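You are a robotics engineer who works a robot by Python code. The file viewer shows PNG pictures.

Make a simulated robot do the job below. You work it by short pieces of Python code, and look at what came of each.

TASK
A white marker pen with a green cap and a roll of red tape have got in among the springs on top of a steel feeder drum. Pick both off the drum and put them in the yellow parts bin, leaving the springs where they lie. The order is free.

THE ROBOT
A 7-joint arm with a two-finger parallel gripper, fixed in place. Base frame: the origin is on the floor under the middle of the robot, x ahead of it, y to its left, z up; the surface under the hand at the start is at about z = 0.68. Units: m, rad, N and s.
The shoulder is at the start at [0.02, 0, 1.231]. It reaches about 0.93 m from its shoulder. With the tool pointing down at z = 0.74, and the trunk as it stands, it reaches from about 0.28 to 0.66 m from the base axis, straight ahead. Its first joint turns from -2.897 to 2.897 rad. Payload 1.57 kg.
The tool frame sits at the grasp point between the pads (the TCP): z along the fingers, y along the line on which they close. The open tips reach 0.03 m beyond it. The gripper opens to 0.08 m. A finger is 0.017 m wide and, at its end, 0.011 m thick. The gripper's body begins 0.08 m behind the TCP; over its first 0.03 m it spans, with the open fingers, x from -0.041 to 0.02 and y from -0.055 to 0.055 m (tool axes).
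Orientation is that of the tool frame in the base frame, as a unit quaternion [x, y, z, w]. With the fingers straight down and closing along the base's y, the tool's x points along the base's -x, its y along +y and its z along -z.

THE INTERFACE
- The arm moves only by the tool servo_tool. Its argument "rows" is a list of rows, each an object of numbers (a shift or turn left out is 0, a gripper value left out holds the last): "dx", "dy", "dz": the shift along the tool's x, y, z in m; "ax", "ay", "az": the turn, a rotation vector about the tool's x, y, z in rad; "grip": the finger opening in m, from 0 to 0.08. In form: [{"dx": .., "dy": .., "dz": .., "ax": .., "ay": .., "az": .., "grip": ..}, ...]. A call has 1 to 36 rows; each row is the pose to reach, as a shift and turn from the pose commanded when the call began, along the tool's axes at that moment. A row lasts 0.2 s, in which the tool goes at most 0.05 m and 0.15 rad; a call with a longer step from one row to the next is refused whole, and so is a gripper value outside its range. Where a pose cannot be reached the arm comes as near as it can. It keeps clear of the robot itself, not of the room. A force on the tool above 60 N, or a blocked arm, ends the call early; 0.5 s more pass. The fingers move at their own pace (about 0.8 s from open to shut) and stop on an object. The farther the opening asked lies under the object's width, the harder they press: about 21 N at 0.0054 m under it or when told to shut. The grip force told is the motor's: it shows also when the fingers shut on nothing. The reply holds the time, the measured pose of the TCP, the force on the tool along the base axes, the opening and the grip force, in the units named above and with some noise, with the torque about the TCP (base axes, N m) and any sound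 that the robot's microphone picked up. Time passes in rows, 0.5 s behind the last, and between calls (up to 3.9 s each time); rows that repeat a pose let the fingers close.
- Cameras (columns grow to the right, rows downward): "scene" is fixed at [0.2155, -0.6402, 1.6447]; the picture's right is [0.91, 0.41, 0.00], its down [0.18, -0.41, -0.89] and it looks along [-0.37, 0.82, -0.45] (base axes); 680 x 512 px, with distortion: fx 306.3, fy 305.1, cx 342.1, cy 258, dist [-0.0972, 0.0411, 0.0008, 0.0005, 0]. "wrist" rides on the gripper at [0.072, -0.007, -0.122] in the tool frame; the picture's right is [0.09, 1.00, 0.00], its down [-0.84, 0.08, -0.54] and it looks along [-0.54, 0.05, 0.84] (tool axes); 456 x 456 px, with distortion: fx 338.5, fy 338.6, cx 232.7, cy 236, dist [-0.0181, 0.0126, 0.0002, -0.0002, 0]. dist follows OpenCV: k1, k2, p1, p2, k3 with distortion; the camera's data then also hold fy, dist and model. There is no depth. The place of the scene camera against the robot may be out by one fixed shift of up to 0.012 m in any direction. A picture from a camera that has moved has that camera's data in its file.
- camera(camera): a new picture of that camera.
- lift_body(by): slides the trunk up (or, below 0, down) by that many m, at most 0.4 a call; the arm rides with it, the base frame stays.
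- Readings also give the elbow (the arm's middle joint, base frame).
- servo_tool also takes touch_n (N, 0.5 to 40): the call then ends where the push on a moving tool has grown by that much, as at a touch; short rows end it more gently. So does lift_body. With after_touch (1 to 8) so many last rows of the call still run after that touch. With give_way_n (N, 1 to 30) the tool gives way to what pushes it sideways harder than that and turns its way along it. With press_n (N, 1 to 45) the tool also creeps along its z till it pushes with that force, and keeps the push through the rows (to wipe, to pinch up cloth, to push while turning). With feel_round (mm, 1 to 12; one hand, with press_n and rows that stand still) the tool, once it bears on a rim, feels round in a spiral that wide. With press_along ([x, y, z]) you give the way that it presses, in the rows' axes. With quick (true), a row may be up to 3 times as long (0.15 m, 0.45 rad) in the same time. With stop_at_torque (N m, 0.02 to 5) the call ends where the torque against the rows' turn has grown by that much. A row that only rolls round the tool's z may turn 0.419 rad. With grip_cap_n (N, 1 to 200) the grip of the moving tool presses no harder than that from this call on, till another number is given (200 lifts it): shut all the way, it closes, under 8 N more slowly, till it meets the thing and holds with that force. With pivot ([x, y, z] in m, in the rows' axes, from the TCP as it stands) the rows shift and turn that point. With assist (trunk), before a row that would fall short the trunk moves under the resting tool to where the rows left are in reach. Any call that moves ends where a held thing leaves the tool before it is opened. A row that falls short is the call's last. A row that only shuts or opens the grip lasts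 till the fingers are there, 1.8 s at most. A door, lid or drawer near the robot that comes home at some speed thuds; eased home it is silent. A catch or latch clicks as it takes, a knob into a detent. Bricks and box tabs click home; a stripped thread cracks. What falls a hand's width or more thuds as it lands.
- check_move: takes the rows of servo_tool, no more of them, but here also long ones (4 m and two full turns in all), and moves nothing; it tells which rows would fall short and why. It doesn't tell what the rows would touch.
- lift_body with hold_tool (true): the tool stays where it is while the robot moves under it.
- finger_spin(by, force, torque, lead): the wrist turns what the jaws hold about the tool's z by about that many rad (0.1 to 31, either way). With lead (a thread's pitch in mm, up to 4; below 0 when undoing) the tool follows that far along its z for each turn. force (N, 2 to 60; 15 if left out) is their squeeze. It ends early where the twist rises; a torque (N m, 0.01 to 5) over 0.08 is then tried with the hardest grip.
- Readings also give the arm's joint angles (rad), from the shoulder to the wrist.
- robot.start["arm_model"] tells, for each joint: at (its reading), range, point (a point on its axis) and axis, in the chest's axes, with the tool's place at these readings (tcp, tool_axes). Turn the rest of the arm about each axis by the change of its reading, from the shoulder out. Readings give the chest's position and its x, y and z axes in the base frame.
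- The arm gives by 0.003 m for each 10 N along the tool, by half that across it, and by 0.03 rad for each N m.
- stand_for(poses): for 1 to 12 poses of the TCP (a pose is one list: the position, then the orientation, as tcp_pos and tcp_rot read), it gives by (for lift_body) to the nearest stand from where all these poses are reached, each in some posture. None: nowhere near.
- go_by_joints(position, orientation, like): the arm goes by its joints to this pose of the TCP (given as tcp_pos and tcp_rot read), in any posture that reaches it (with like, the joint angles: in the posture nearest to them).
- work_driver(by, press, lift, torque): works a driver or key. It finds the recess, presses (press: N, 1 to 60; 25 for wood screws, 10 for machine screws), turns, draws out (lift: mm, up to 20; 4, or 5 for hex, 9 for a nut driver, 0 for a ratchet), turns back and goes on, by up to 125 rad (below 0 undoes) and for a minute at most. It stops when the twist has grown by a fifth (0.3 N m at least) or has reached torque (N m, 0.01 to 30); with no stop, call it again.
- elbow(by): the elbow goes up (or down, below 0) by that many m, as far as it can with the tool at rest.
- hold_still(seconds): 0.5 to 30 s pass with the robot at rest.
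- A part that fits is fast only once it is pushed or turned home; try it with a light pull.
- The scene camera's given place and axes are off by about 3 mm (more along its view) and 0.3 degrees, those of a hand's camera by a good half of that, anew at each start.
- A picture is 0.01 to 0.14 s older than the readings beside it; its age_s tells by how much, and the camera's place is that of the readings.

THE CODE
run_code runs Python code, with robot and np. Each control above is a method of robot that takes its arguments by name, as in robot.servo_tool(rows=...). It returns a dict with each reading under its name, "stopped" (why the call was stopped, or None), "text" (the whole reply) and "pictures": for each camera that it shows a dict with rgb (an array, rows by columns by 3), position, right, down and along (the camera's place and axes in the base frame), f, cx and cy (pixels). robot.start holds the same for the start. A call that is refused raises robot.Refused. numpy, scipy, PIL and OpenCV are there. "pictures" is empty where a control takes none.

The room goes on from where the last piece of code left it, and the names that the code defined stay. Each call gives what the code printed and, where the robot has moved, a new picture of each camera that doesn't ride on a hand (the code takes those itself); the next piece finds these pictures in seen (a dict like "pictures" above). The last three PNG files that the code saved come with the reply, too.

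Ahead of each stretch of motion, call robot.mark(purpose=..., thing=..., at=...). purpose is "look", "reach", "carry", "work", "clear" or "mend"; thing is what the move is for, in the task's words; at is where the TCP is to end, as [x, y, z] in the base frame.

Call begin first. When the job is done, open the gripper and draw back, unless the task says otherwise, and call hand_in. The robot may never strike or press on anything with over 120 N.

Request:
begin()

```text
The code runs in /workdir/runs/start0.
clock: 0.0
tcp_pos: [0.414, 0.246, 1.1267]
tcp_rot: [0.001, 1.0, 0.0, 0.0]
force: [-0.7, 0.0, -0.8]
torque: [0.03, 0.0, 0.0]
finger_gap: 0.0801
finger_force: 0.0
joint angles: [-0.592, 0.433, -0.044, 1.836, 0.024, 0.874, 0.536]
elbow: [0.1709, 0.0986, 1.5456]
trunk travel left (down, up): [-0.411, 0.069]
chest position: [-0.0006, 0.0002, 1.2318]
chest axes: [[1.0, 0.0, 0.0], [0.0, 1.0, 0.0], [0.0, 0.0, 1.0]]
at 0 s; pictures: scene
```

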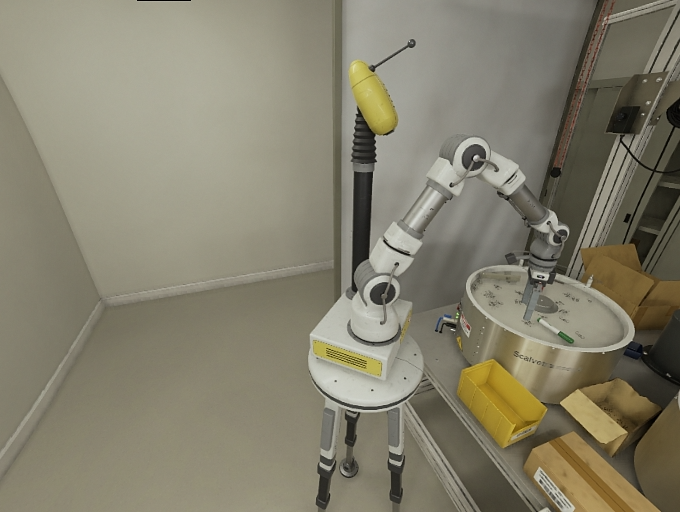

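```python
from PIL import Image
import cv2
print(robot.start.keys())
print(robot.start['arm_model'])
s=robot.camera(camera='scene'); w=robot.camera(camera='wrist')
print(s['text']); print(w['text'])
S=s['pictures']['scene']; W=w['pictures']['wrist']
for P in (S,W): print({k:v for k,v in P.items() if k!='rgb'})
Image.fromarray(S['rgb'][220:470,420:680]).resize((1040,1000),Image.BICUBIC).save('s0.png')
Image.fromarray(W['rgb']).resize((912,912),Image.BICUBIC).save('w0.png')
```

```text
dict_keys(['stopped', 'text', 'clock', 'tcp_pos', 'tcp_rot', 'force', 'torque', 'finger_gap', 'finger_force', 'joint angles', 'elbow', 'trunk travel left (down, up)', 'chest position', 'chest axes', 'pictures', 'arm_model'])
{'at': [-0.59167, 0.43197, -0.04433, 1.83626, 0.02426, 0.87389, 0.53582], 'range': [[-2.86234, 2.86234], [-1.46608, 2.05949], [-2.56563, 2.56563], [0.03491, 2.56563], [-2.86234, 2.86234], [-2.00713, 2.00713], [-3.00197, 3.00197]], 'point': [[0.02, 0.0, -0.14], [0.02, 0.0, 0.0], [0.0575, 0.0252, 0.0981], [0.1717, 0.1001, 0.3126], [0.2619, 0.1546, 0.269], [0.4143, 0.2452, 0.1206], [0.4143, 0.2452, 0.0506]], 'axis': [[0.0, 0.0, -1.0], [-0.5577, 0.83, 0.0], [0.3476, 0.2335, 0.9081], [-0.5238, 0.8517, -0.0185], [0.6593, 0.3915, -0.6419], [-0.5106, 0.8598, 0.0], [0.0, 0.0, -1.0]], 'slides': [False, False, False, False, False, False, False], 'tcp': [0.4143, 0.2452, -0.1044], 'tool_axes': [[-1.0, 0.0, 0.0], [0.0, 1.0, 0.0], [0.0, 0.0, -1.0]]}
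taken
taken
{'position': array([ 0.2155, -0.6402,  1.6447]), 'right': array([0.9117, 0.4109, 0.    ]), 'down': array([ 0.1836, -0.4073, -0.8946]), 'along': array([-0.3676,  0.8156, -0.4468]), 'f': 306.3, 'cx': 342.1, 'cy': 258.0, 'fy': 305.1, 'dist': array([-0.0972,  0.0411,  0.0008,  0.0005,  0.    ]), 'model': 'radial', 'age_s': 0.042}
{'position': array([0.3426, 0.2377, 1.2498]), 'right': array([-9.250e-02,  9.958e-01,  8.000e-04]), 'down': array([0.8377, 0.0774, 0.5406]), 'along': array([ 0.5382,  0.0508, -0.8413]), 'f': 338.5, 'cx': 232.7, 'cy': 236.0, 'fy': 338.6, 'dist': array([-0.0181,  0.0126,  0.0002, -0.0002,  0.    ]), 'model': 'radial', 'age_s': 0.029}
at 0 s; pictures: s0.png, w0.png
```

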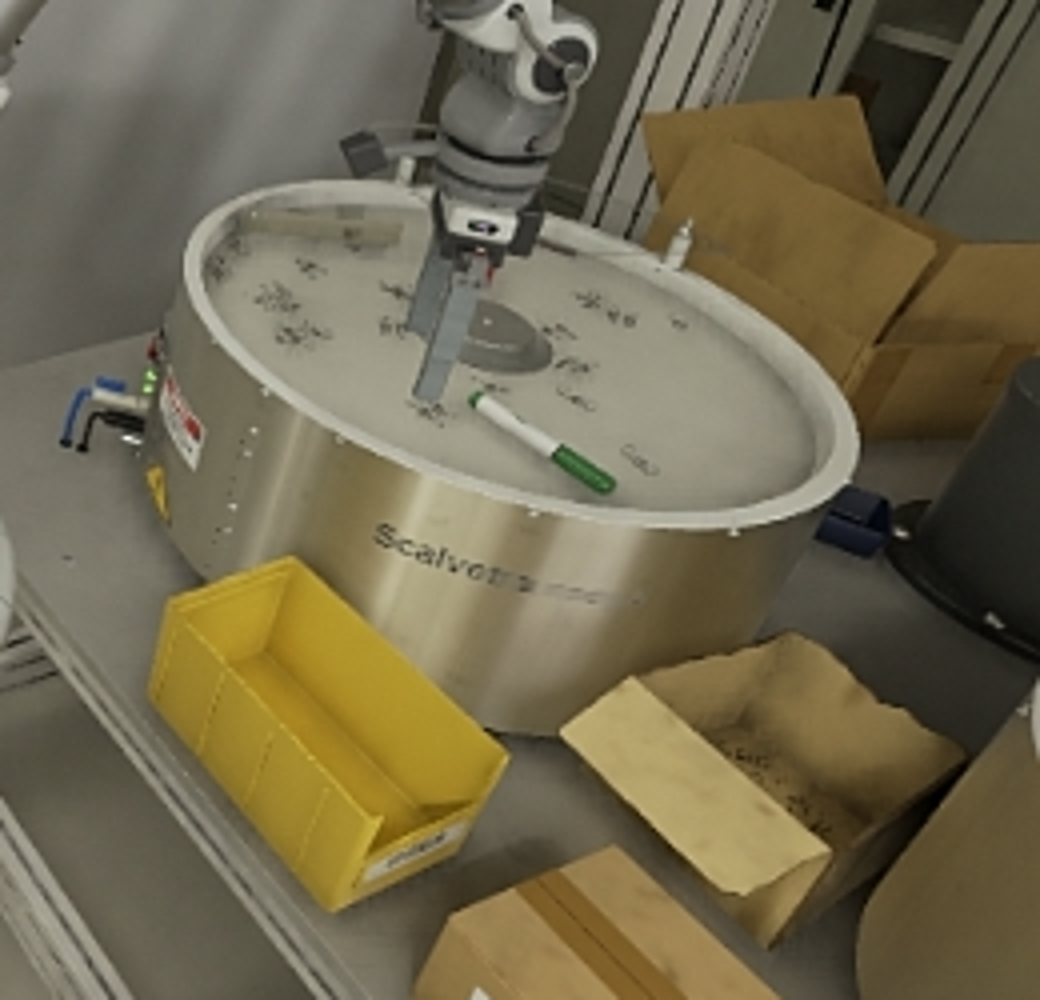

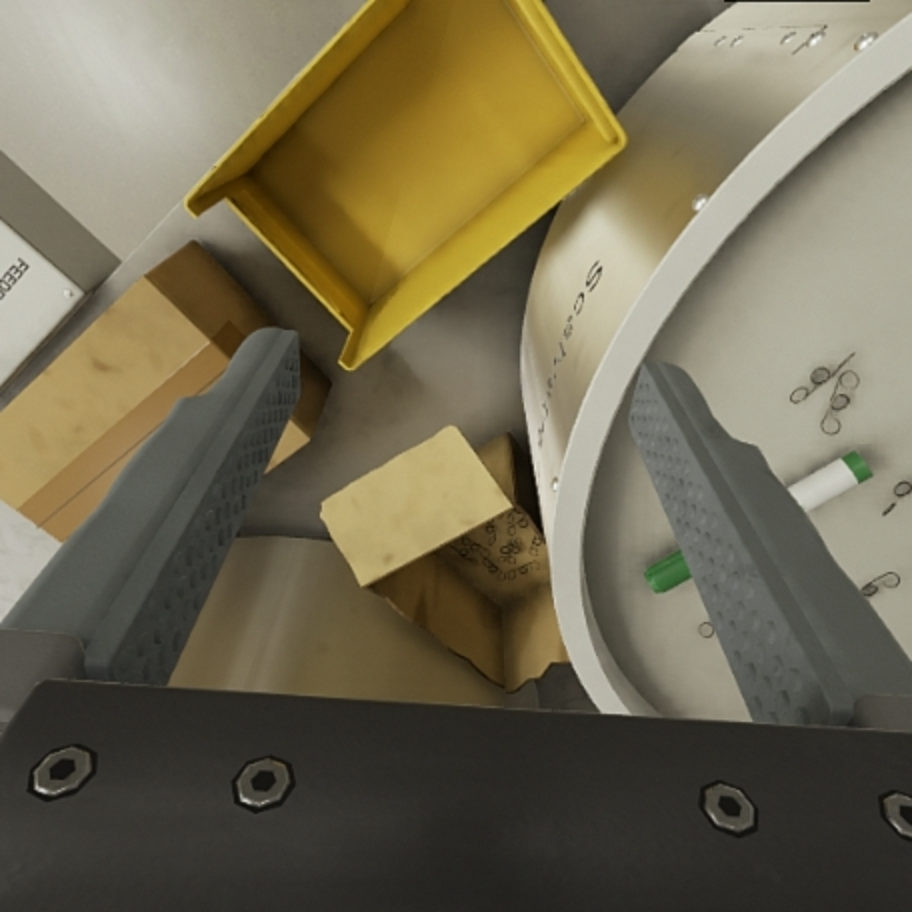

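```python
from scipy.spatial.transform import Rotation as Rot
from scipy.optimize import least_squares
def K(P): return np.array([[P['f'],0,P['cx']],[0,P['fy'],P['cy']],[0,0,1.]])
def ray(P,uv):
    n=cv2.undistortPoints(np.array([[uv]],float),K(P),np.array(P['dist'],float))[0,0]
    d=n[0]*P['right']+n[1]*P['down']+P['along']; return np.array(P['position']),d/np.linalg.norm(d)
def onz(P,uv,z):
    o,d=ray(P,uv); return o+d*(z-o[2])/d[2]
def proj(P,X):
    X=np.atleast_2d(X)-P['position']; R=np.array([P['right'],P['down'],P['along']])
    return cv2.projectPoints((X@R.T).astype(float),np.zeros(3),np.zeros(3),K(P),np.array(P['dist'],float))[0][:,0]
def tri(*obs):
    A=np.zeros((3,3));b=np.zeros(3);rs=[ray(P,uv) for P,uv in obs]
    for o,d in rs:
        M=np.eye(3)-np.outer(d,d);A+=M;b+=M@o
    X=np.linalg.solve(A,b); return X.round(4),[round(float(np.linalg.norm(np.cross(X-o,d))),4) for o,d in rs]
def crop(P,x0,y0,x1,y1,k,name):
    Image.fromarray(P['rgb'][y0:y1,x0:x1]).resize(((x1-x0)*k,(y1-y0)*k),Image.BICUBIC).save(name)
sc=lambda u,v:(420+(u+.5)/4-.5,220+(v+.5)/4-.5)
wc=lambda u,v:((u+.5)/2-.5,(v+.5)/2-.5)
print('tail',tri((S,sc(473,398)),(W,wc(866,463))))
print('cap',tri((S,sc(612,487)),(W,wc(648,581))))
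print('bin back-right top',tri((S,sc(291,557)),(W,wc(624,142))))
print('bin front-right top',tri((S,sc(508,755)),(W,wc(348,368))))
print('bin front-left top',tri((S,sc(381,818)),(W,wc(189,208))))
crop(S,510,260,580,320,14,'s1.png')
```

```text
tail (array([0.5178, 0.4727, 0.9413]), [0.0033, 0.0033])
cap (array([0.6135, 0.3754, 0.9427]), [0.0056, 0.0056])
bin back-right top (array([0.3853, 0.3339, 0.8175]), [0.0014, 0.0014])
bin front-right top (array([0.5469, 0.1741, 0.8136]), [0.0035, 0.0035])
bin front-left top (array([0.4497, 0.0764, 0.8141]), [0.0047, 0.0047])
at 0 s; pictures: s1.png
```

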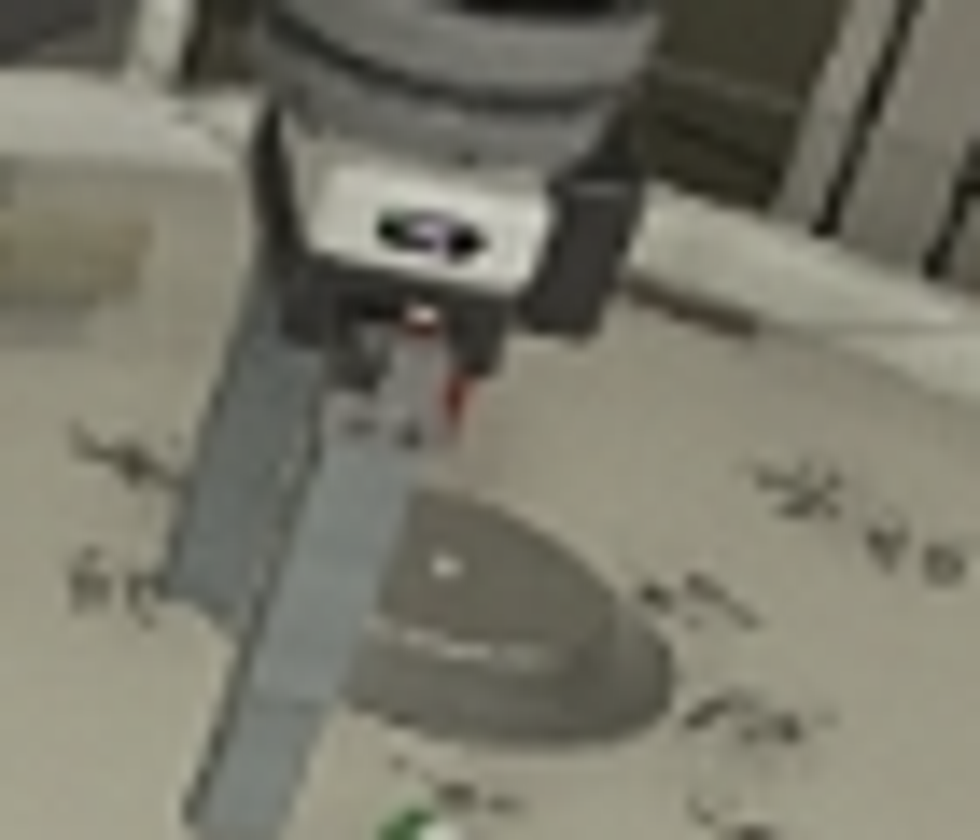

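```python
for z in (0.93,0.94,0.95,0.96): print(z,onz(S,(540,287),z),onz(S,sc(490,335),z))
# outer top rim
rs=[sc(*p) for p in [(184,265),(195,305),(230,355),(300,408),(400,462),(500,500),(600,522),(700,530),(780,520),(835,492),(858,445),(840,395),(780,335),(700,285),(600,232),(350,180),(280,183),(220,205)]]
rw=[wc(*p) for p in [(905,18),(800,108),(720,195),(650,285),(600,370),(570,450),(553,540),(556,610),(575,670),(598,712)]]
def res(p):
    return [np.hypot(*(onz(S,q,p[2])[:2]-p[:2]))-p[3] for q in rs]+[np.hypot(*(onz(W,q,p[2])[:2]-p[:2]))-p[3] for q in rw]
r=least_squares(res,[.55,.63,.97,.3]);print(r.x,np.round(r.fun,3))
print(robot.start['text'])
```

```text
0.93 [0.56396123 0.76446436 0.93      ] [0.5557941  0.62075551 0.93      ]
0.94 [0.5590856  0.74481046 0.94      ] [0.55103275 0.60311237 0.94      ]
0.95 [0.55420997 0.72515656 0.95      ] [0.54627139 0.58546922 0.95      ]
0.96 [0.54933434 0.70550266 0.96      ] [0.54151004 0.56782608 0.96      ]
[0.53917753 0.60280345 0.95845165 0.29833678] [-0.004 -0.005 -0.003 -0.006 -0.003  0.001  0.002  0.004  0.004  0.003
  0.003  0.002 -0.003 -0.012  0.001  0.003  0.008  0.002  0.003  0.002
  0.001  0.001  0.001 -0.    -0.001 -0.001 -0.003 -0.002]
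clock: 0.0
tcp_pos: [0.414, 0.246, 1.1267]
tcp_rot: [0.001, 1.0, 0.0, 0.0]
force: [-0.7, 0.0, -0.8]
torque: [0.03, 0.0, 0.0]
finger_gap: 0.0801
finger_force: 0.0
joint angles: [-0.592, 0.433, -0.044, 1.836, 0.024, 0.874, 0.536]
elbow: [0.1709, 0.0986, 1.5456]
trunk travel left (down, up): [-0.411, 0.069]
chest position: [-0.0006, 0.0002, 1.2318]
chest axes: [[1.0, 0.0, 0.0], [0.0, 1.0, 0.0], [0.0, 0.0, 1.0]]
at 0 s; pictures: none, as the robot has not moved
```

```python
last=robot.start
def pose(r=None):
    r=r or last; return np.array(r['tcp_pos'],float),Rot.from_quat(r['tcp_rot'])
R0=Rot.from_quat([0,1,0,0])
def ori(yaw,tilt=0,tdir=0):
    # yaw about base z; fingers lean toward heading tdir by tilt (deg)
    a=np.radians(tdir); ax=np.array([np.sin(a),-np.cos(a),0])
    return Rot.from_rotvec(ax*np.radians(tilt))*Rot.from_euler('z',yaw,degrees=True)*R0
def row(p,R,g=None,frm=None):
    p0,Q=frm or pose(); d=Q.inv().apply(np.array(p)-p0); a=(Q.inv()*R).as_rotvec()
    o=dict(zip(['dx','dy','dz','ax','ay','az'],map(float,[*d,*a])))
    if g is not None:o['grip']=float(g)
    return o
print(ori(-45,10,45).as_matrix().round(2))
for t in (0,5,10,15):
    R=ori(-45,t,45); z=R.apply([0,0,1]); g=np.array([.566,.424,.94])-.02*z
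    print(t,robot.check_move(rows=[row(g-.08*z,R),row(g,R)])['text'])
    print(robot.stand_for(poses=[[*g,*R.as_quat()]])['text'])
```

```text
[[-0.71  0.7   0.12]
 [ 0.71  0.7   0.12]
 [-0.    0.17 -0.98]]
0 every row is in reach
by: None
5 every row is in reach
by: None
10 every row is in reach
by: 0.0
15 every row is in reach
by: 0.0
at 0 s; pictures: scene
```

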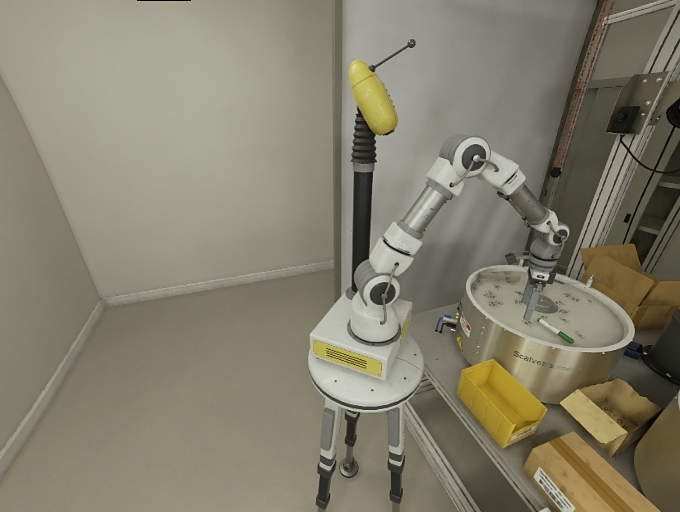

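```python
from scipy.spatial.transform import Slerp
from scipy.interpolate import PchipInterpolator
def path(wps,step=0.03,astep=0.10,g0=None,g1=None,ease=True):
    p0,Q=pose(); P=np.array([p0]+[w[0] for w in wps]); Rs=Rot.from_quat([Q.as_quat()]+[w[1].as_quat() for w in wps])
    c=[max(np.linalg.norm(P[i+1]-P[i])/step,(Rs[i].inv()*Rs[i+1]).magnitude()/astep,1e-3) for i in range(len(wps))]
    t=np.r_[0,np.cumsum(c)]; n=min(36,int(np.ceil(t[-1]*(1.2 if ease else 1)))+(1 if ease else 0))
    u=np.arange(1,n+1)/n
    if ease: u=0.5*u+0.5*(3*u**2-2*u**3)
    f=PchipInterpolator(t,P); sl=Slerp(t,Rs)
    return [row(f(min(x*t[-1],t[-1])),sl(min(x*t[-1],t[-1])),None if g1 is None else (g1 if g0 is None else g0+(g1-g0)*x)) for x in u]
def go(rows,**k):
    global last
    last=robot.servo_tool(rows=rows,**k); print(last['text']); return last
def snap(n):
    P=robot.camera(camera='wrist')['pictures']['wrist']; Q=robot.camera(camera='scene')['pictures']['scene']
    crop(P,0,0,456,456,2,f'w{n}.png'); crop(Q,420,220,680,470,4,f's{n}.png'); return P,Q
Rm=ori(-45,10,45); z=Rm.apply([0,0,1]); g=np.array([.566,.424,.94])-.02*z
rows=path([(g-.065*z,Rm)],g1=0.05)
print(len(rows),robot.check_move(rows=rows)['text'])
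robot.mark(purpose='reach',thing='white marker pen with a green cap',at=[float(v) for v in g])
go(rows)
W1,S1=snap(1)
```

```text
11 every row is in reach
clock: 2.8
tcp_pos: [0.5555, 0.4135, 1.0249]
tcp_rot: [0.378, 0.922, 0.08, 0.032]
force: [-0.8, 0.4, 0.4]
torque: [0.01, -0.01, 0.01]
finger_gap: 0.0502
finger_force: 0.0
joint angles: [-0.738, 1.042, -0.183, 1.058, 0.232, 0.89, 1.306]
elbow: [0.2669, 0.2167, 1.3849]
joints allow a turn about the tool's z of: [1.92, -4.887]
trunk travel left (down, up): [-0.411, 0.069]
chest position: [-0.0007, 0.0001, 1.2318]
chest axes: [[1.0, 0.0, 0.0001], [0.0, 1.0, 0.0001], [-0.0001, -0.0001, 1.0]]
at 3 s; pictures: scene, w1.png, s1.png
```

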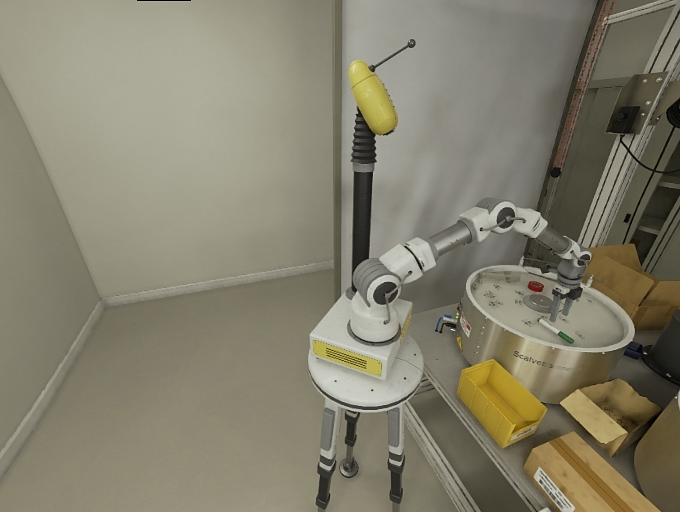

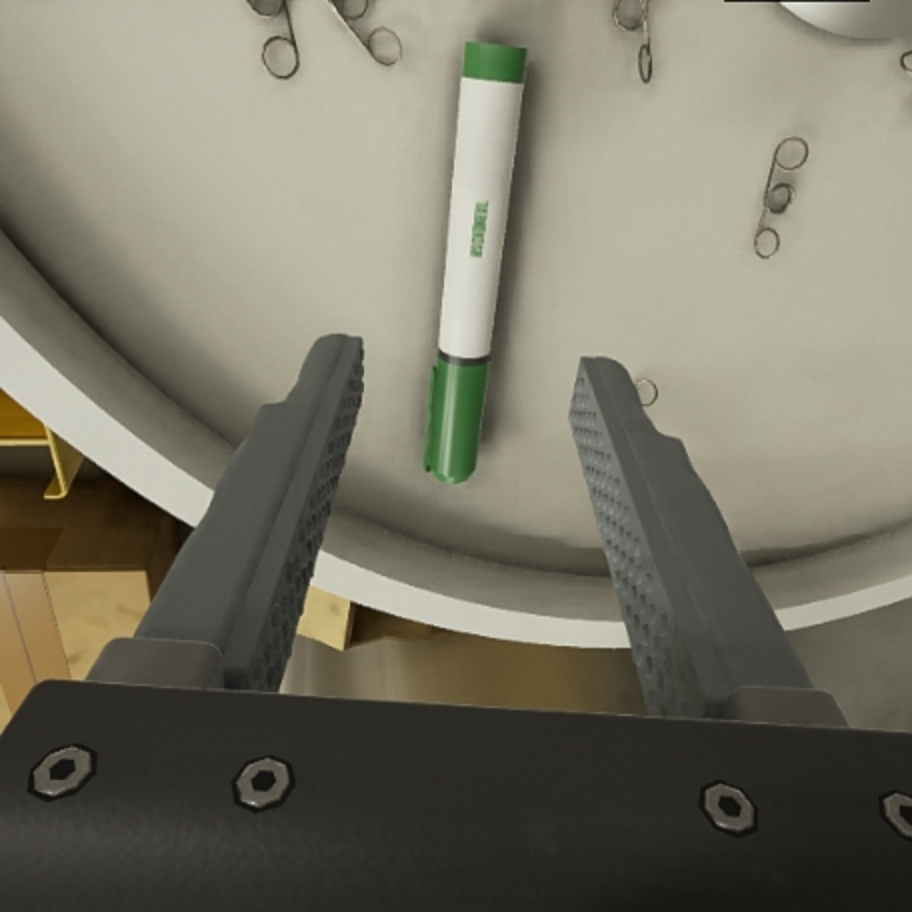

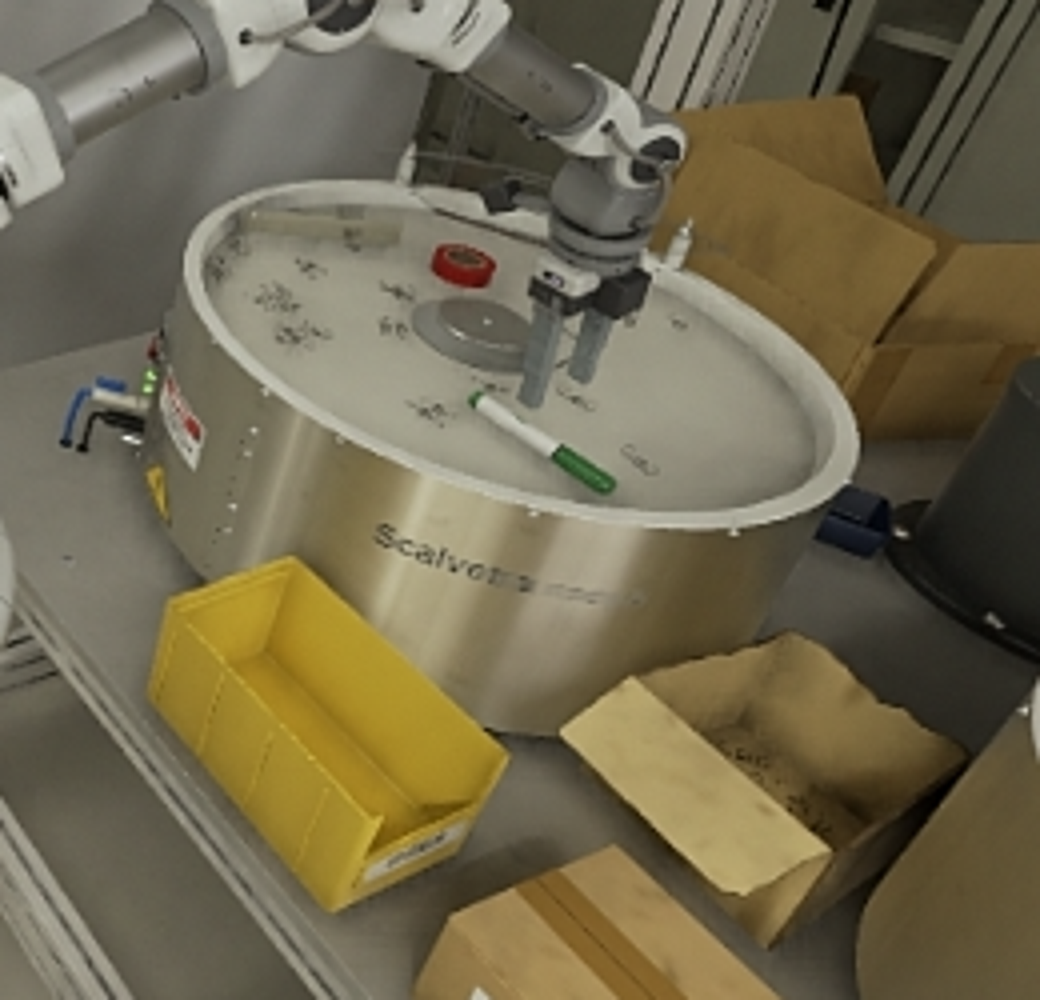

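```python
crop(W,310,160,456,330,6,'a.png'); crop(W1,100,0,456,260,3,'b.png'); crop(S1,510,270,570,320,16,'c.png')
```

```text
at 3 s; pictures: a.png, b.png, c.png
```

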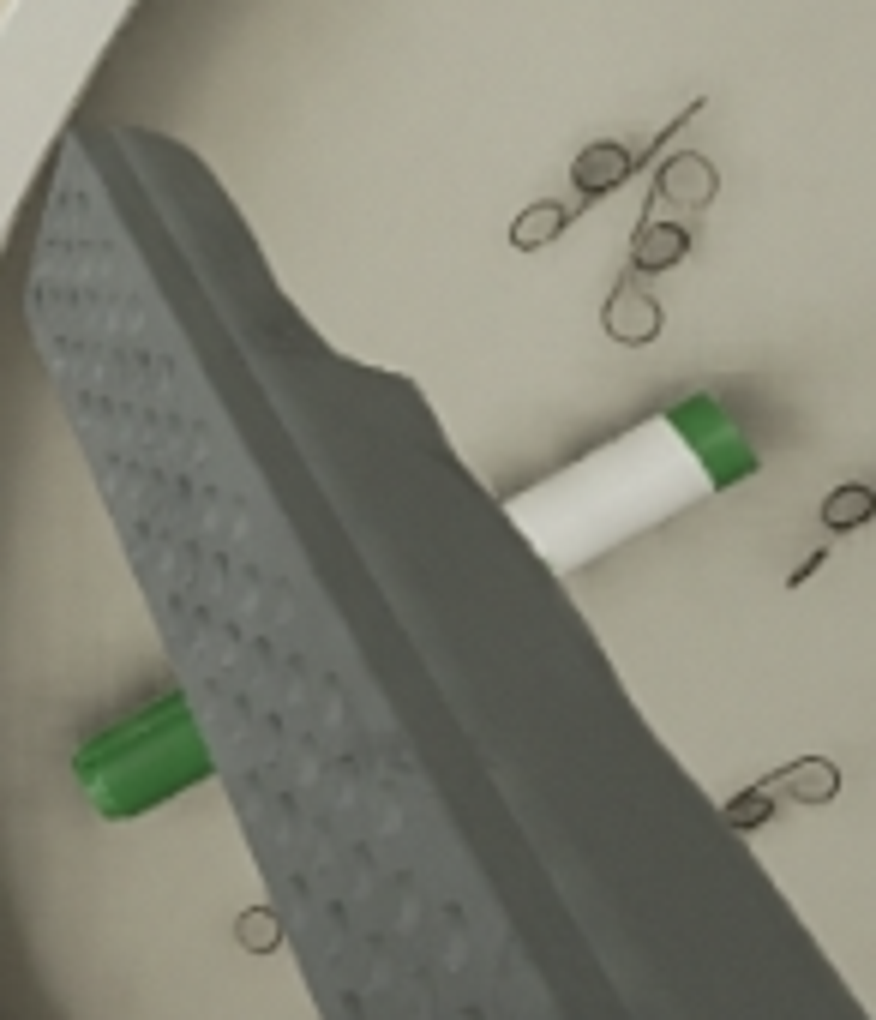

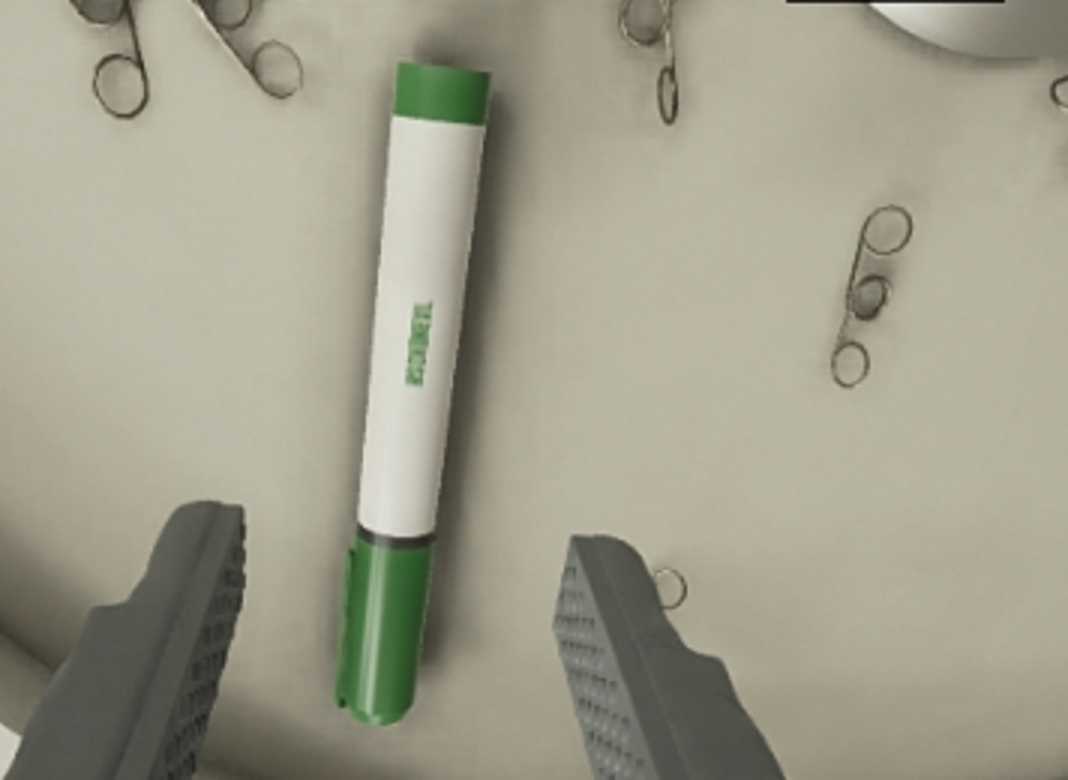

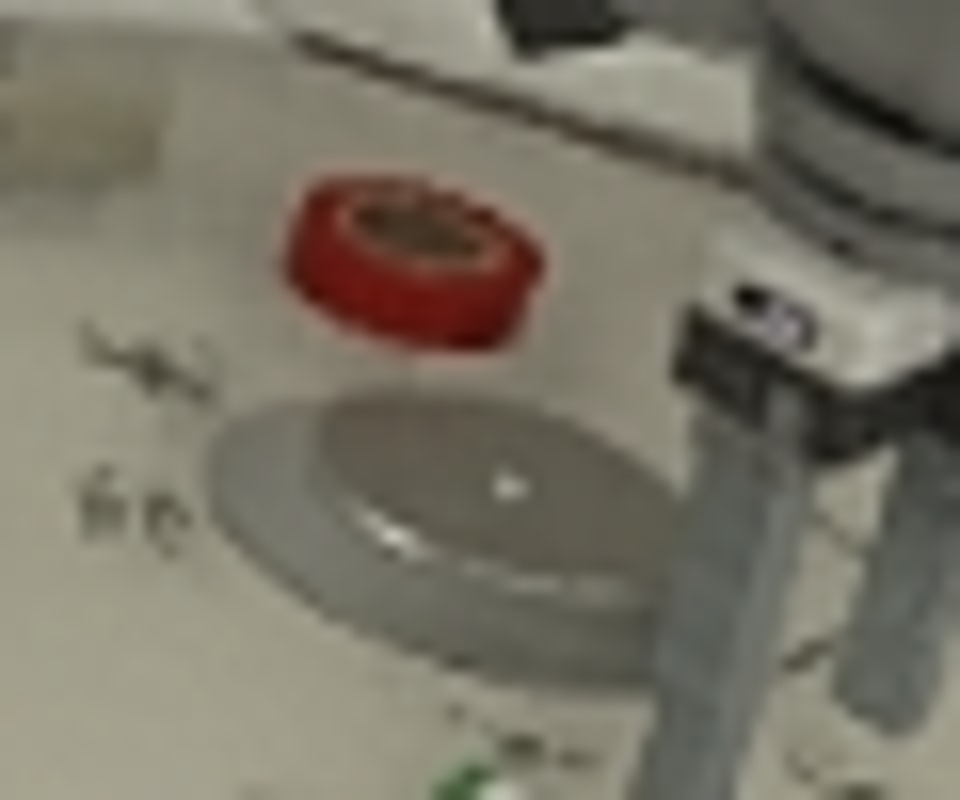

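```python
def cc(x0,y0,k): return lambda u,v:(x0+(u+.5)/k-.5,y0+(v+.5)/k-.5)
a=cc(310,160,6); b=cc(100,0,3); c=cc(510,270,16)
for n,pa,pb in [('loopA',(538,225),(120,86)),('loopB',(632,315),(278,69)),('coilC',(848,507),(643,18)),('loopC',(807,568),(668,95)),('loopD',(815,780),(888,229)),('coilD',(748,810),(869,297)),('loopE',(259,929),(668,588)),('tail',(733,427),(444,67)),('band',(690,452),(439,120)),('capend',(92,793),(376,712))]:
    print(n,tri((W,a(*pa)),(W1,b(*pb))))
for zz in (.935,.94,.945):
    print(zz,[np.linalg.norm(onz(W1,b(*p),zz)-onz(W1,b(*q),zz)).round(4) for p,q in [((392,116),(486,125)),((358,526),(436,533))]], onz(W1,b(444,67),zz),onz(W1,b(376,712),zz))
for zz in (.94,.95,.96,.97): print(zz,onz(S1,c(420,230),zz),onz(S1,c(510,485),zz))
```

```text
loopA (array([0.4844, 0.4286, 0.9266]), [0.0002, 0.0002])
loopB (array([0.5003, 0.452 , 0.9268]), [0.0003, 0.0003])
coilC (array([0.5373, 0.5098, 0.927 ]), [0.0004, 0.0004])
loopC (array([0.5506, 0.5066, 0.9289]), [0.0003, 0.0003])
loopD (array([0.6036, 0.5322, 0.9287]), [0.0002, 0.0002])
coilD (array([0.6155, 0.5241, 0.9259]), [0.0003, 0.0003])
loopE (array([0.6825, 0.4502, 0.8905]), [0.0088, 0.0088])
tail (array([0.5182, 0.475 , 0.9336]), [0.0006, 0.0006])
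band (array([0.5242, 0.4691, 0.9338]), [0.0006, 0.0006])
capend (array([0.6147, 0.3777, 0.936 ]), [0.0002, 0.0002])
0.935 [np.float64(0.0176), np.float64(0.018)] [0.51853166 0.47444555 0.935     ] [0.61554175 0.3772358  0.935     ]
0.94 [np.float64(0.0171), np.float64(0.0175)] [0.51776685 0.47370683 0.94      ] [0.61244608 0.37883273 0.94      ]
0.945 [np.float64(0.0167), np.float64(0.0171)] [0.51700203 0.47296811 0.945     ] [0.60935041 0.38042966 0.945     ]
0.94 [0.54415322 0.76728956 0.94      ] [0.55159037 0.63116837 0.94      ]
0.95 [0.53948949 0.74731667 0.95      ] [0.5468211 0.6131271 0.95     ]
0.96 [0.53482576 0.72734378 0.96      ] [0.54205183 0.59508583 0.96      ]
0.97 [0.53016203 0.70737089 0.97      ] [0.53728256 0.57704456 0.97      ]
at 3 s; pictures: none, as the robot has not moved
```

```python
rw1=[wc(*p) for p in [(2,392),(45,425),(100,468),(150,502),(190,526),(350,602),(400,617),(450,630),(500,639),(550,645),(610,648),(795,630),(850,617),(905,598)]]
def res(p):
    return [np.hypot(*(onz(W1,q,p[2])[:2]-p[:2]))-p[3] for q in rw1]+[np.hypot(*(onz(W,q,p[2])[:2]-p[:2]))-p[3] for q in rw]
r=least_squares(res,[.55,.63,.97,.3]);print(r.x,np.round(r.fun,4)); rim=r.x
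# average scene pictures
Ss=np.mean([robot.camera(camera='scene')['pictures']['scene']['rgb'].astype(float) for i in range(6)],0).astype(np.uint8)
S1a=dict(S1,rgb=Ss)
def overlay(P,x0,y0,x1,y1,k,name,pts,col=(255,0,255)):
    im=np.array(Image.fromarray(P['rgb'][y0:y1,x0:x1]).resize(((x1-x0)*k,(y1-y0)*k),Image.BICUBIC))
    for u,v in proj(P,np.array(pts)):
        if abs(u)<5000 and abs(v)<5000: cv2.circle(im,(int(round((u-x0+.5)*k-.5)),int(round((v-y0+.5)*k-.5))),2,col,-1)
    Image.fromarray(im).save(name)
def circ(x,y,z,r,n=60): t=np.linspace(0,2*np.pi,n,endpoint=False); return list(np.c_[x+r*np.cos(t),y+r*np.sin(t),z+0*t])
overlay(S1a,455,250,645,370,6,'a.png',circ(*rim,120)+[[.5182,.475,.934],[.6147,.3777,.936],[.5373,.5098,.927],[.6155,.5241,.927]])
h=np.degrees(np.arctan2(.755,.515))
for rr in (.88,.90,.914,.93):
  for p in (15,20,25,30,35,40,45):
    R=ori(h+180,90-p,h); z=R.apply([0,0,1]); T=np.array([.02+rr*np.cos(np.radians(h)),rr*np.sin(np.radians(h)),.938]); g=T-.022*z
    print(rr,p,robot.stand_for(poses=[[*g,*R.as_quat()]])['text'])
```

```text
[0.53929626 0.60784338 0.9510512  0.30167683] [ 0.0002 -0.0004  0.0001  0.0001  0.      0.0005 -0.      0.0001 -0.0001
 -0.0001 -0.0002  0.0002  0.0004 -0.0013  0.001   0.0003 -0.001  -0.0005
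  0.     -0.0006 -0.0004  0.0001  0.      0.0015]
0.88 15 by: -0.2
0.88 20 by: -0.2
0.88 25 by: -0.2
0.88 30 by: -0.2
0.88 35 by: None
0.88 40 by: None
0.88 45 by: None
0.9 15 by: -0.2
0.9 20 by: -0.2
0.9 25 by: None
0.9 30 by: None
0.9 35 by: None
0.9 40 by: None
0.9 45 by: None
0.914 15 by: None
0.914 20 by: None
0.914 25 by: None
0.914 30 by: None
0.914 35 by: None
0.914 40 by: None
0.914 45 by: None
0.93 15 by: None
0.93 20 by: None
0.93 25 by: None
0.93 30 by: None
0.93 35 by: None
0.93 40 by: None
0.93 45 by: None
at 3 s; pictures: scene, a.png
```

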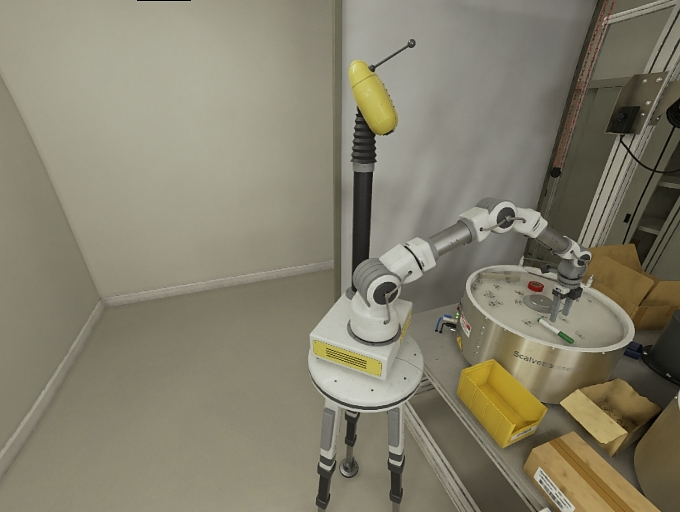

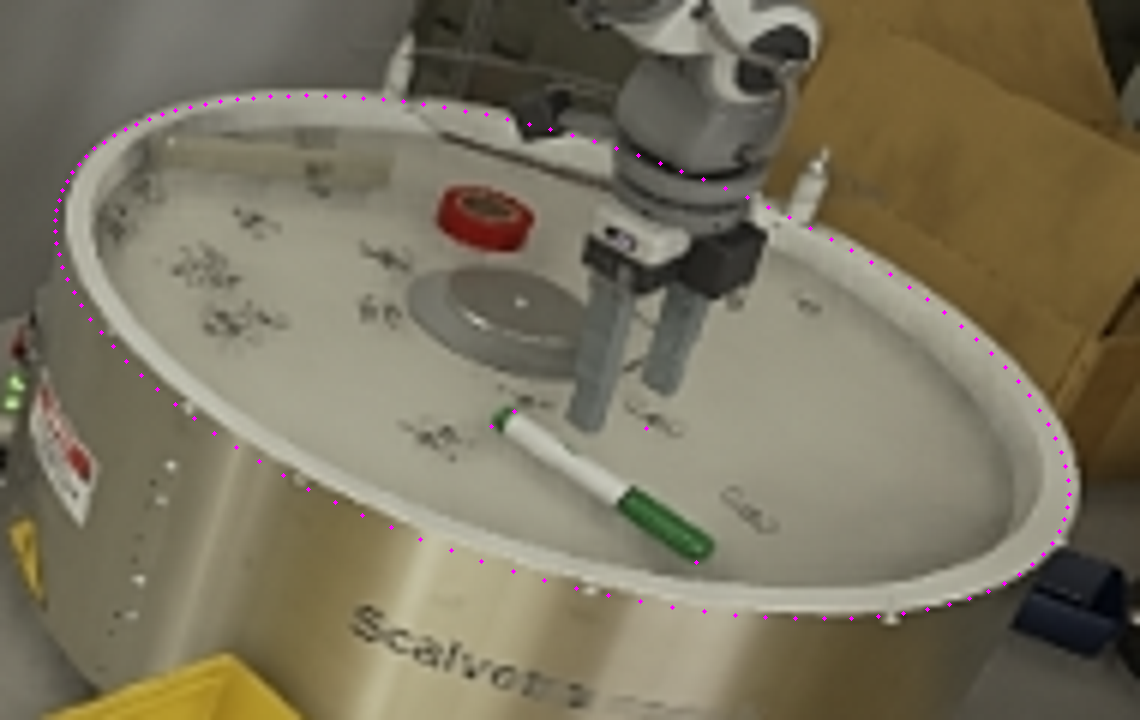

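```python
from scipy.ndimage import map_coordinates
d6=cc(455,250,6)
def adj(P,p):
    R=Rot.from_rotvec(p[3:6]); return dict(P,position=P['position']+p[:3],right=R.apply(P['right']),down=R.apply(P['down']),along=R.apply(P['along']))
feat=[([.5182,.475,.934],d6(497,416)),([.6147,.3777,.936],d6(707,551)),([.5373,.5098,.928],d6(521,401)),([.6155,.5241,.928],d6(656,418)),([.492,.437,.928],d6(446,436))]
rs2=[d6(*p) for p in [(65,215),(80,285),(130,352),(200,409),(300,470),(420,528),(540,571),(660,601),(780,615),(880,611),(980,591),(1050,544),(1080,470),(1055,395),(980,318),(880,252),(330,89),(220,94),(130,122),(85,163)]]
def res(p):
    P=adj(S1,p); o=[]
    for X,uv in feat[:4]: o+=list((proj(P,X)[0]-uv)/.5)
    C=proj(P,np.array(circ(*rim,3000)))
    o+=[np.min(np.linalg.norm(C-q,axis=1))/.5 for q in rs2]
    return o+list(p[:3]/.008)+list(p[3:]/.004)
r=least_squares(res,np.array([-.005,0,-.007,0,0,0]),diff_step=None,x_scale=.003);print(r.x,np.round(r.fun,1)); sadj=r.x
SA=adj(S1a,sadj)
for zz in (.94,.945,.95): print(zz,onz(SA,c(420,230),zz),onz(SA,c(510,485),zz))
T=onz(SA,c(420,230),.945)
overlay(SA,510,270,570,320,16,'a.png',circ(T[0],T[1],.945,.03,30)+circ(T[0],T[1],.926,.03,30)+circ(T[0],T[1],.945,.017,20)+circ(*rim[:2],.926,.065)+circ(*rim[:2],.945,.042))
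overlay(W1,300,0,456,150,6,'b.png',circ(*rim[:2],.926,.065)+circ(*rim[:2],.945,.042))
```

```text
[ 0.00092645  0.0019209   0.00089055 -0.00535554  0.00357592  0.00183829] [ 1.   0.9 -0.2  1.2  1.   0.3  0.1  0.1  0.9  0.3  0.4  0.5  0.9  0.2
  0.7  1.7  1.8  0.8  0.4  1.8  0.2  1.9  1.2  0.2  0.6  0.2  0.2  1.2
  0.1  0.2  0.1 -1.3  0.9  0.5]
0.94 [0.53642011 0.75064895 0.94      ] [0.54434725 0.61726796 0.94      ]
0.945 [0.53415255 0.74080664 0.945     ] [0.54202352 0.60837082 0.945     ]
0.95 [0.53188499 0.73096434 0.95      ] [0.53969978 0.59947368 0.95      ]
at 3 s; pictures: a.png, b.png
```

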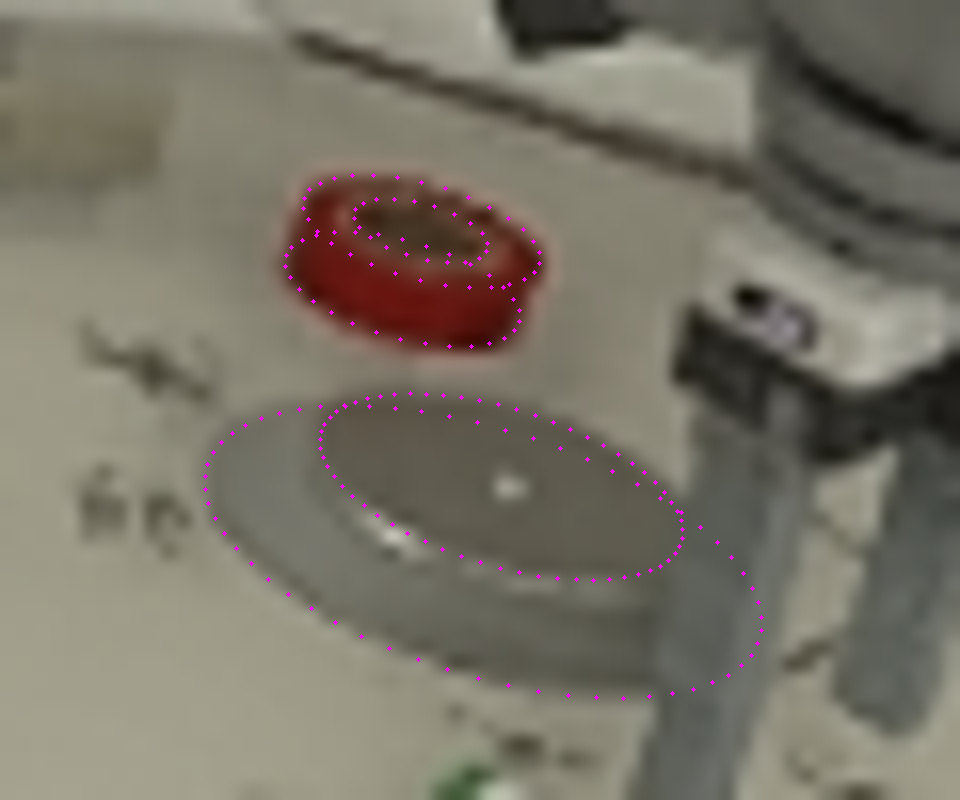

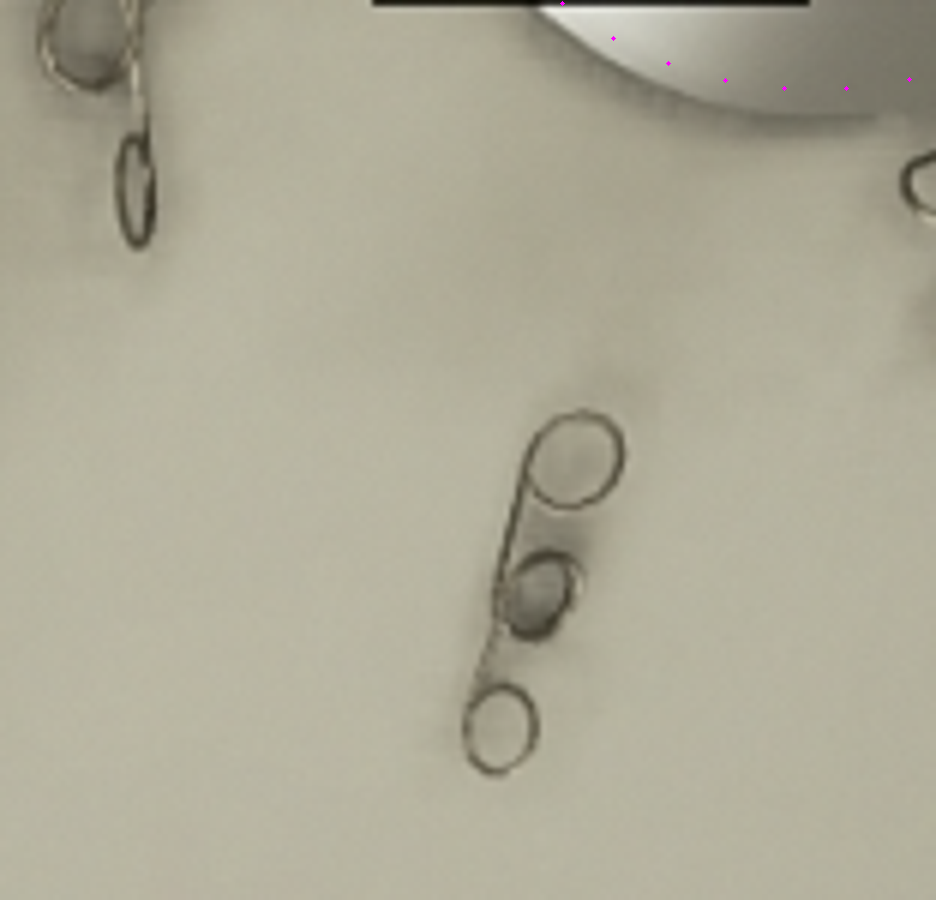

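```python
S0=adj(S,sadj)
for n,ps,pw in [('BRtop',(291,557),(624,142)),('FRtop',(508,755),(348,368)),('FLtop',(381,818),(189,208)),('BRfloor',(265,650),(590,122)),('FRfloor',(415,808),(368,308))]:
    print(n,tri((S0,sc(*ps)),(W,wc(*pw))))
print(tri((W1,wc(62,497)),(W,wc(348,368))))
Rm=ori(-45,4,45); z=Rm.apply([0,0,1]); M=np.array([.567,.4258,.9345]); g=M-.0243*z
rows=path([(g,Rm)],step=.02,g1=0.04)
rows+= [dict(rows[-1])]
print(len(rows),robot.check_move(rows=rows)['text'])
robot.mark(purpose='reach',thing='white marker pen with a green cap',at=[float(v) for v in g])
go(rows+[dict(rows[-1],grip=0.0)])
W2,S2=snap(2)
```

```text
BRtop (array([0.3842, 0.336 , 0.8088]), [0.0005, 0.0005])
FRtop (array([0.5462, 0.1735, 0.8089]), [0.0009, 0.0009])
FLtop (array([0.4486, 0.0751, 0.8098]), [0.0026, 0.0026])
BRfloor (array([0.3861, 0.335 , 0.6863]), [0.0006, 0.0006])
FRfloor (array([0.5172, 0.1766, 0.7211]), [0.0136, 0.0136])
(array([0.549 , 0.1722, 0.8035]), [0.0013, 0.0013])
7 every row is in reach
clock: 5.0
tcp_pos: [0.5665, 0.4244, 0.9573]
tcp_rot: [0.385, 0.922, 0.03, 0.015]
force: [0.5, -0.3, -0.3]
mean force: [-0.03, -0.18, 0.31]
torque: [0.01, 0.02, 0.03]
finger_gap: 0.0196
finger_force: 20.8
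joint angles: [-0.728, 1.292, -0.195, 0.738, 0.22, 1.059, 1.367]
elbow: [0.292, 0.2302, 1.3006]
joints allow a turn about the tool's z of: [1.745, -4.712]
trunk travel left (down, up): [-0.411, 0.069]
chest position: [-0.0006, 0.0002, 1.2318]
chest axes: [[1.0, 0.0, 0.0], [0.0, 1.0, 0.0], [0.0, 0.0, 1.0]]
at 5 s; pictures: scene, w2.png, s2.png
```

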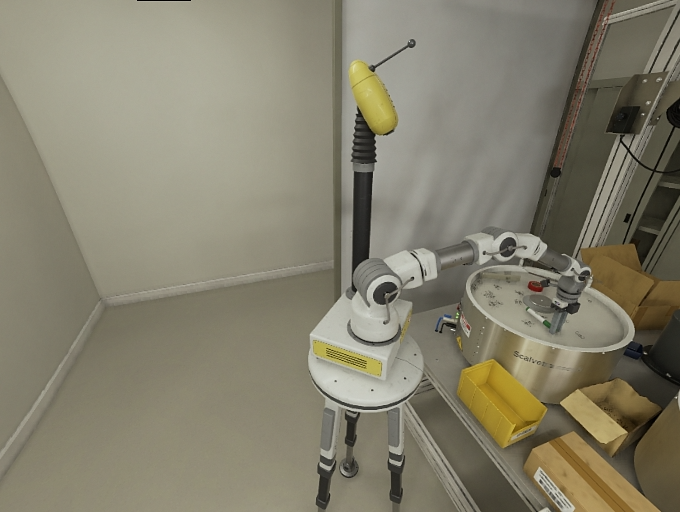

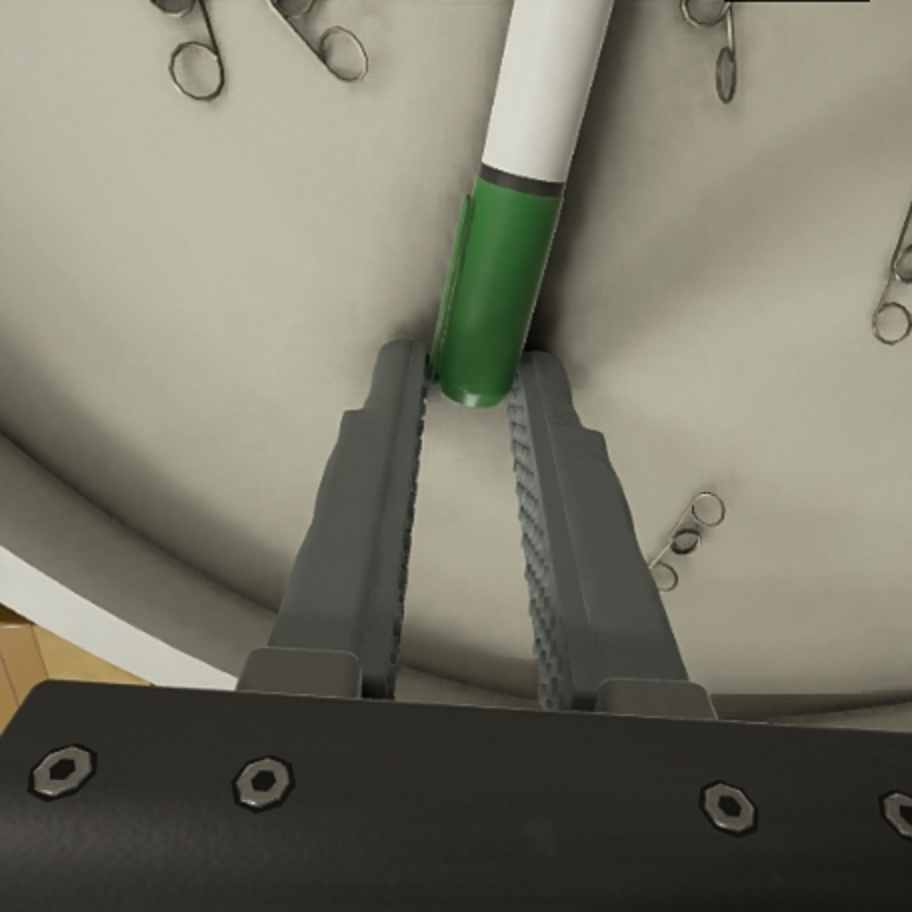

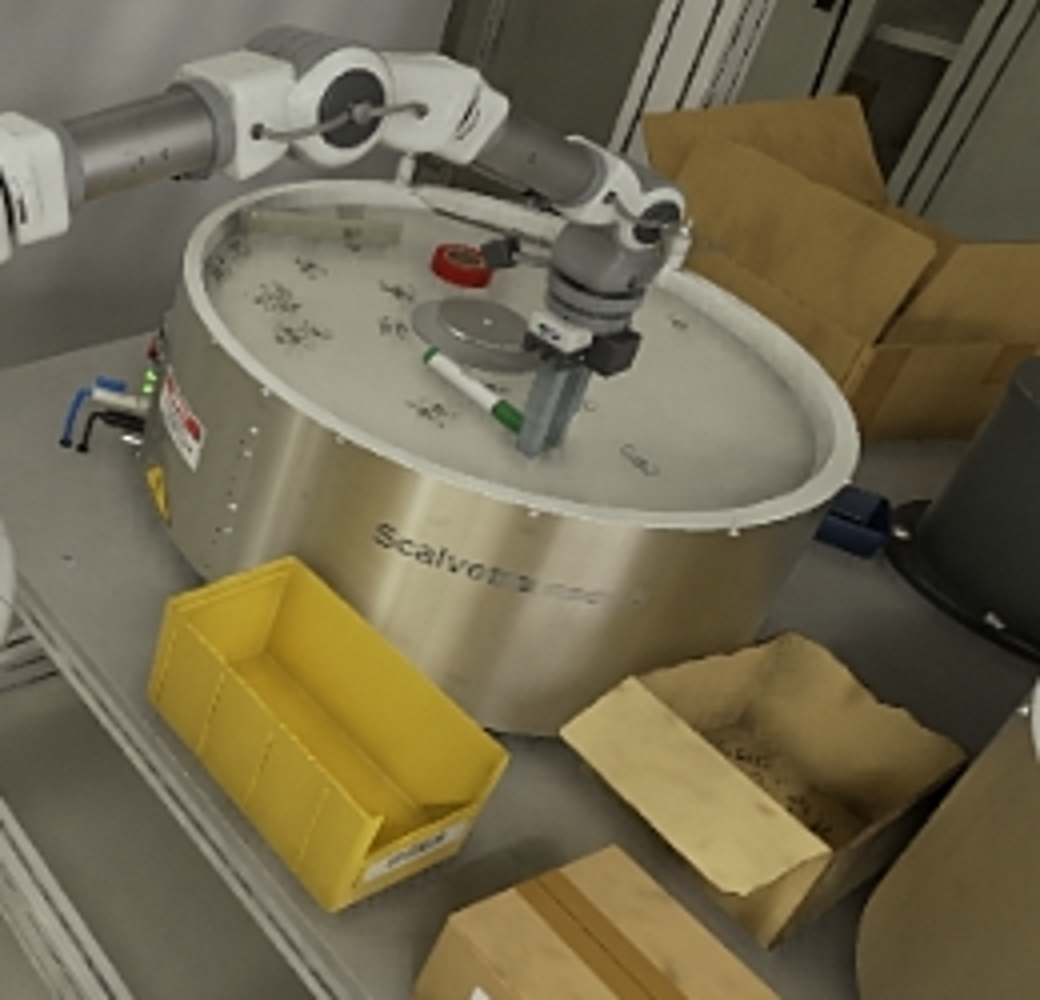

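```python
W2b,S2b=snap(2)
SB=adj(S2b,sadj)
zz=.9345
for n,p in [('capend',(474,392)),('ring',(523,180)),('top',(563,2))]: print(n,onz(W2b,wc(*p),zz))
print('scene tail',onz(SB,sc(428,353),zz),'ring',onz(SB,sc(496,408),zz),tri((SB,sc(496,408)),(W2b,wc(523,178))))
for n,p,q in [('loopA',(197,70),(120,86)),('loopB',(343,53),(278,69)),('loopC',(726,75),(668,95)),('loopD2',(891,323),(850,364))]: print(n,tri((W2b,wc(*p)),(W1,b(*q))),onz(W2b,wc(*p),.927))
print('width',np.linalg.norm(onz(W2b,wc(483,162),zz)-onz(W2b,wc(567,178),zz)),np.linalg.norm(onz(W2b,wc(513,2),zz)-onz(W2b,wc(610,18),zz)))
crop(SB,500,285,580,350,12,'a.png')
```

```text
capend [0.56815197 0.42581637 0.9345    ]
ring [0.53804803 0.46358544 0.9345    ]
top [0.51898646 0.48717922 0.9345    ]
scene tail [0.48353332 0.53923958 0.9345    ] ring [0.53669865 0.46716374 0.9345    ] (array([0.5365, 0.4639, 0.9367]), [0.0007, 0.0007])
loopA (array([0.4844, 0.4292, 0.9335]), [0.0004, 0.0004]) [0.48316535 0.42789351 0.927     ]
loopB (array([0.4997, 0.4517, 0.9369]), [0.0003, 0.0003]) [0.49907171 0.45106022 0.927     ]
loopC (array([0.55  , 0.5058, 0.9307]), [0.0004, 0.0004]) [0.55073889 0.50681293 0.927     ]
loopD2 (array([0.6252, 0.5134, 0.9282]), [0.0001, 0.0001]) [0.62612683 0.51368551 0.927     ]
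width 0.01742842613087118 0.017976236284076845
at 5 s; pictures: w2.png, s2.png, a.png
```

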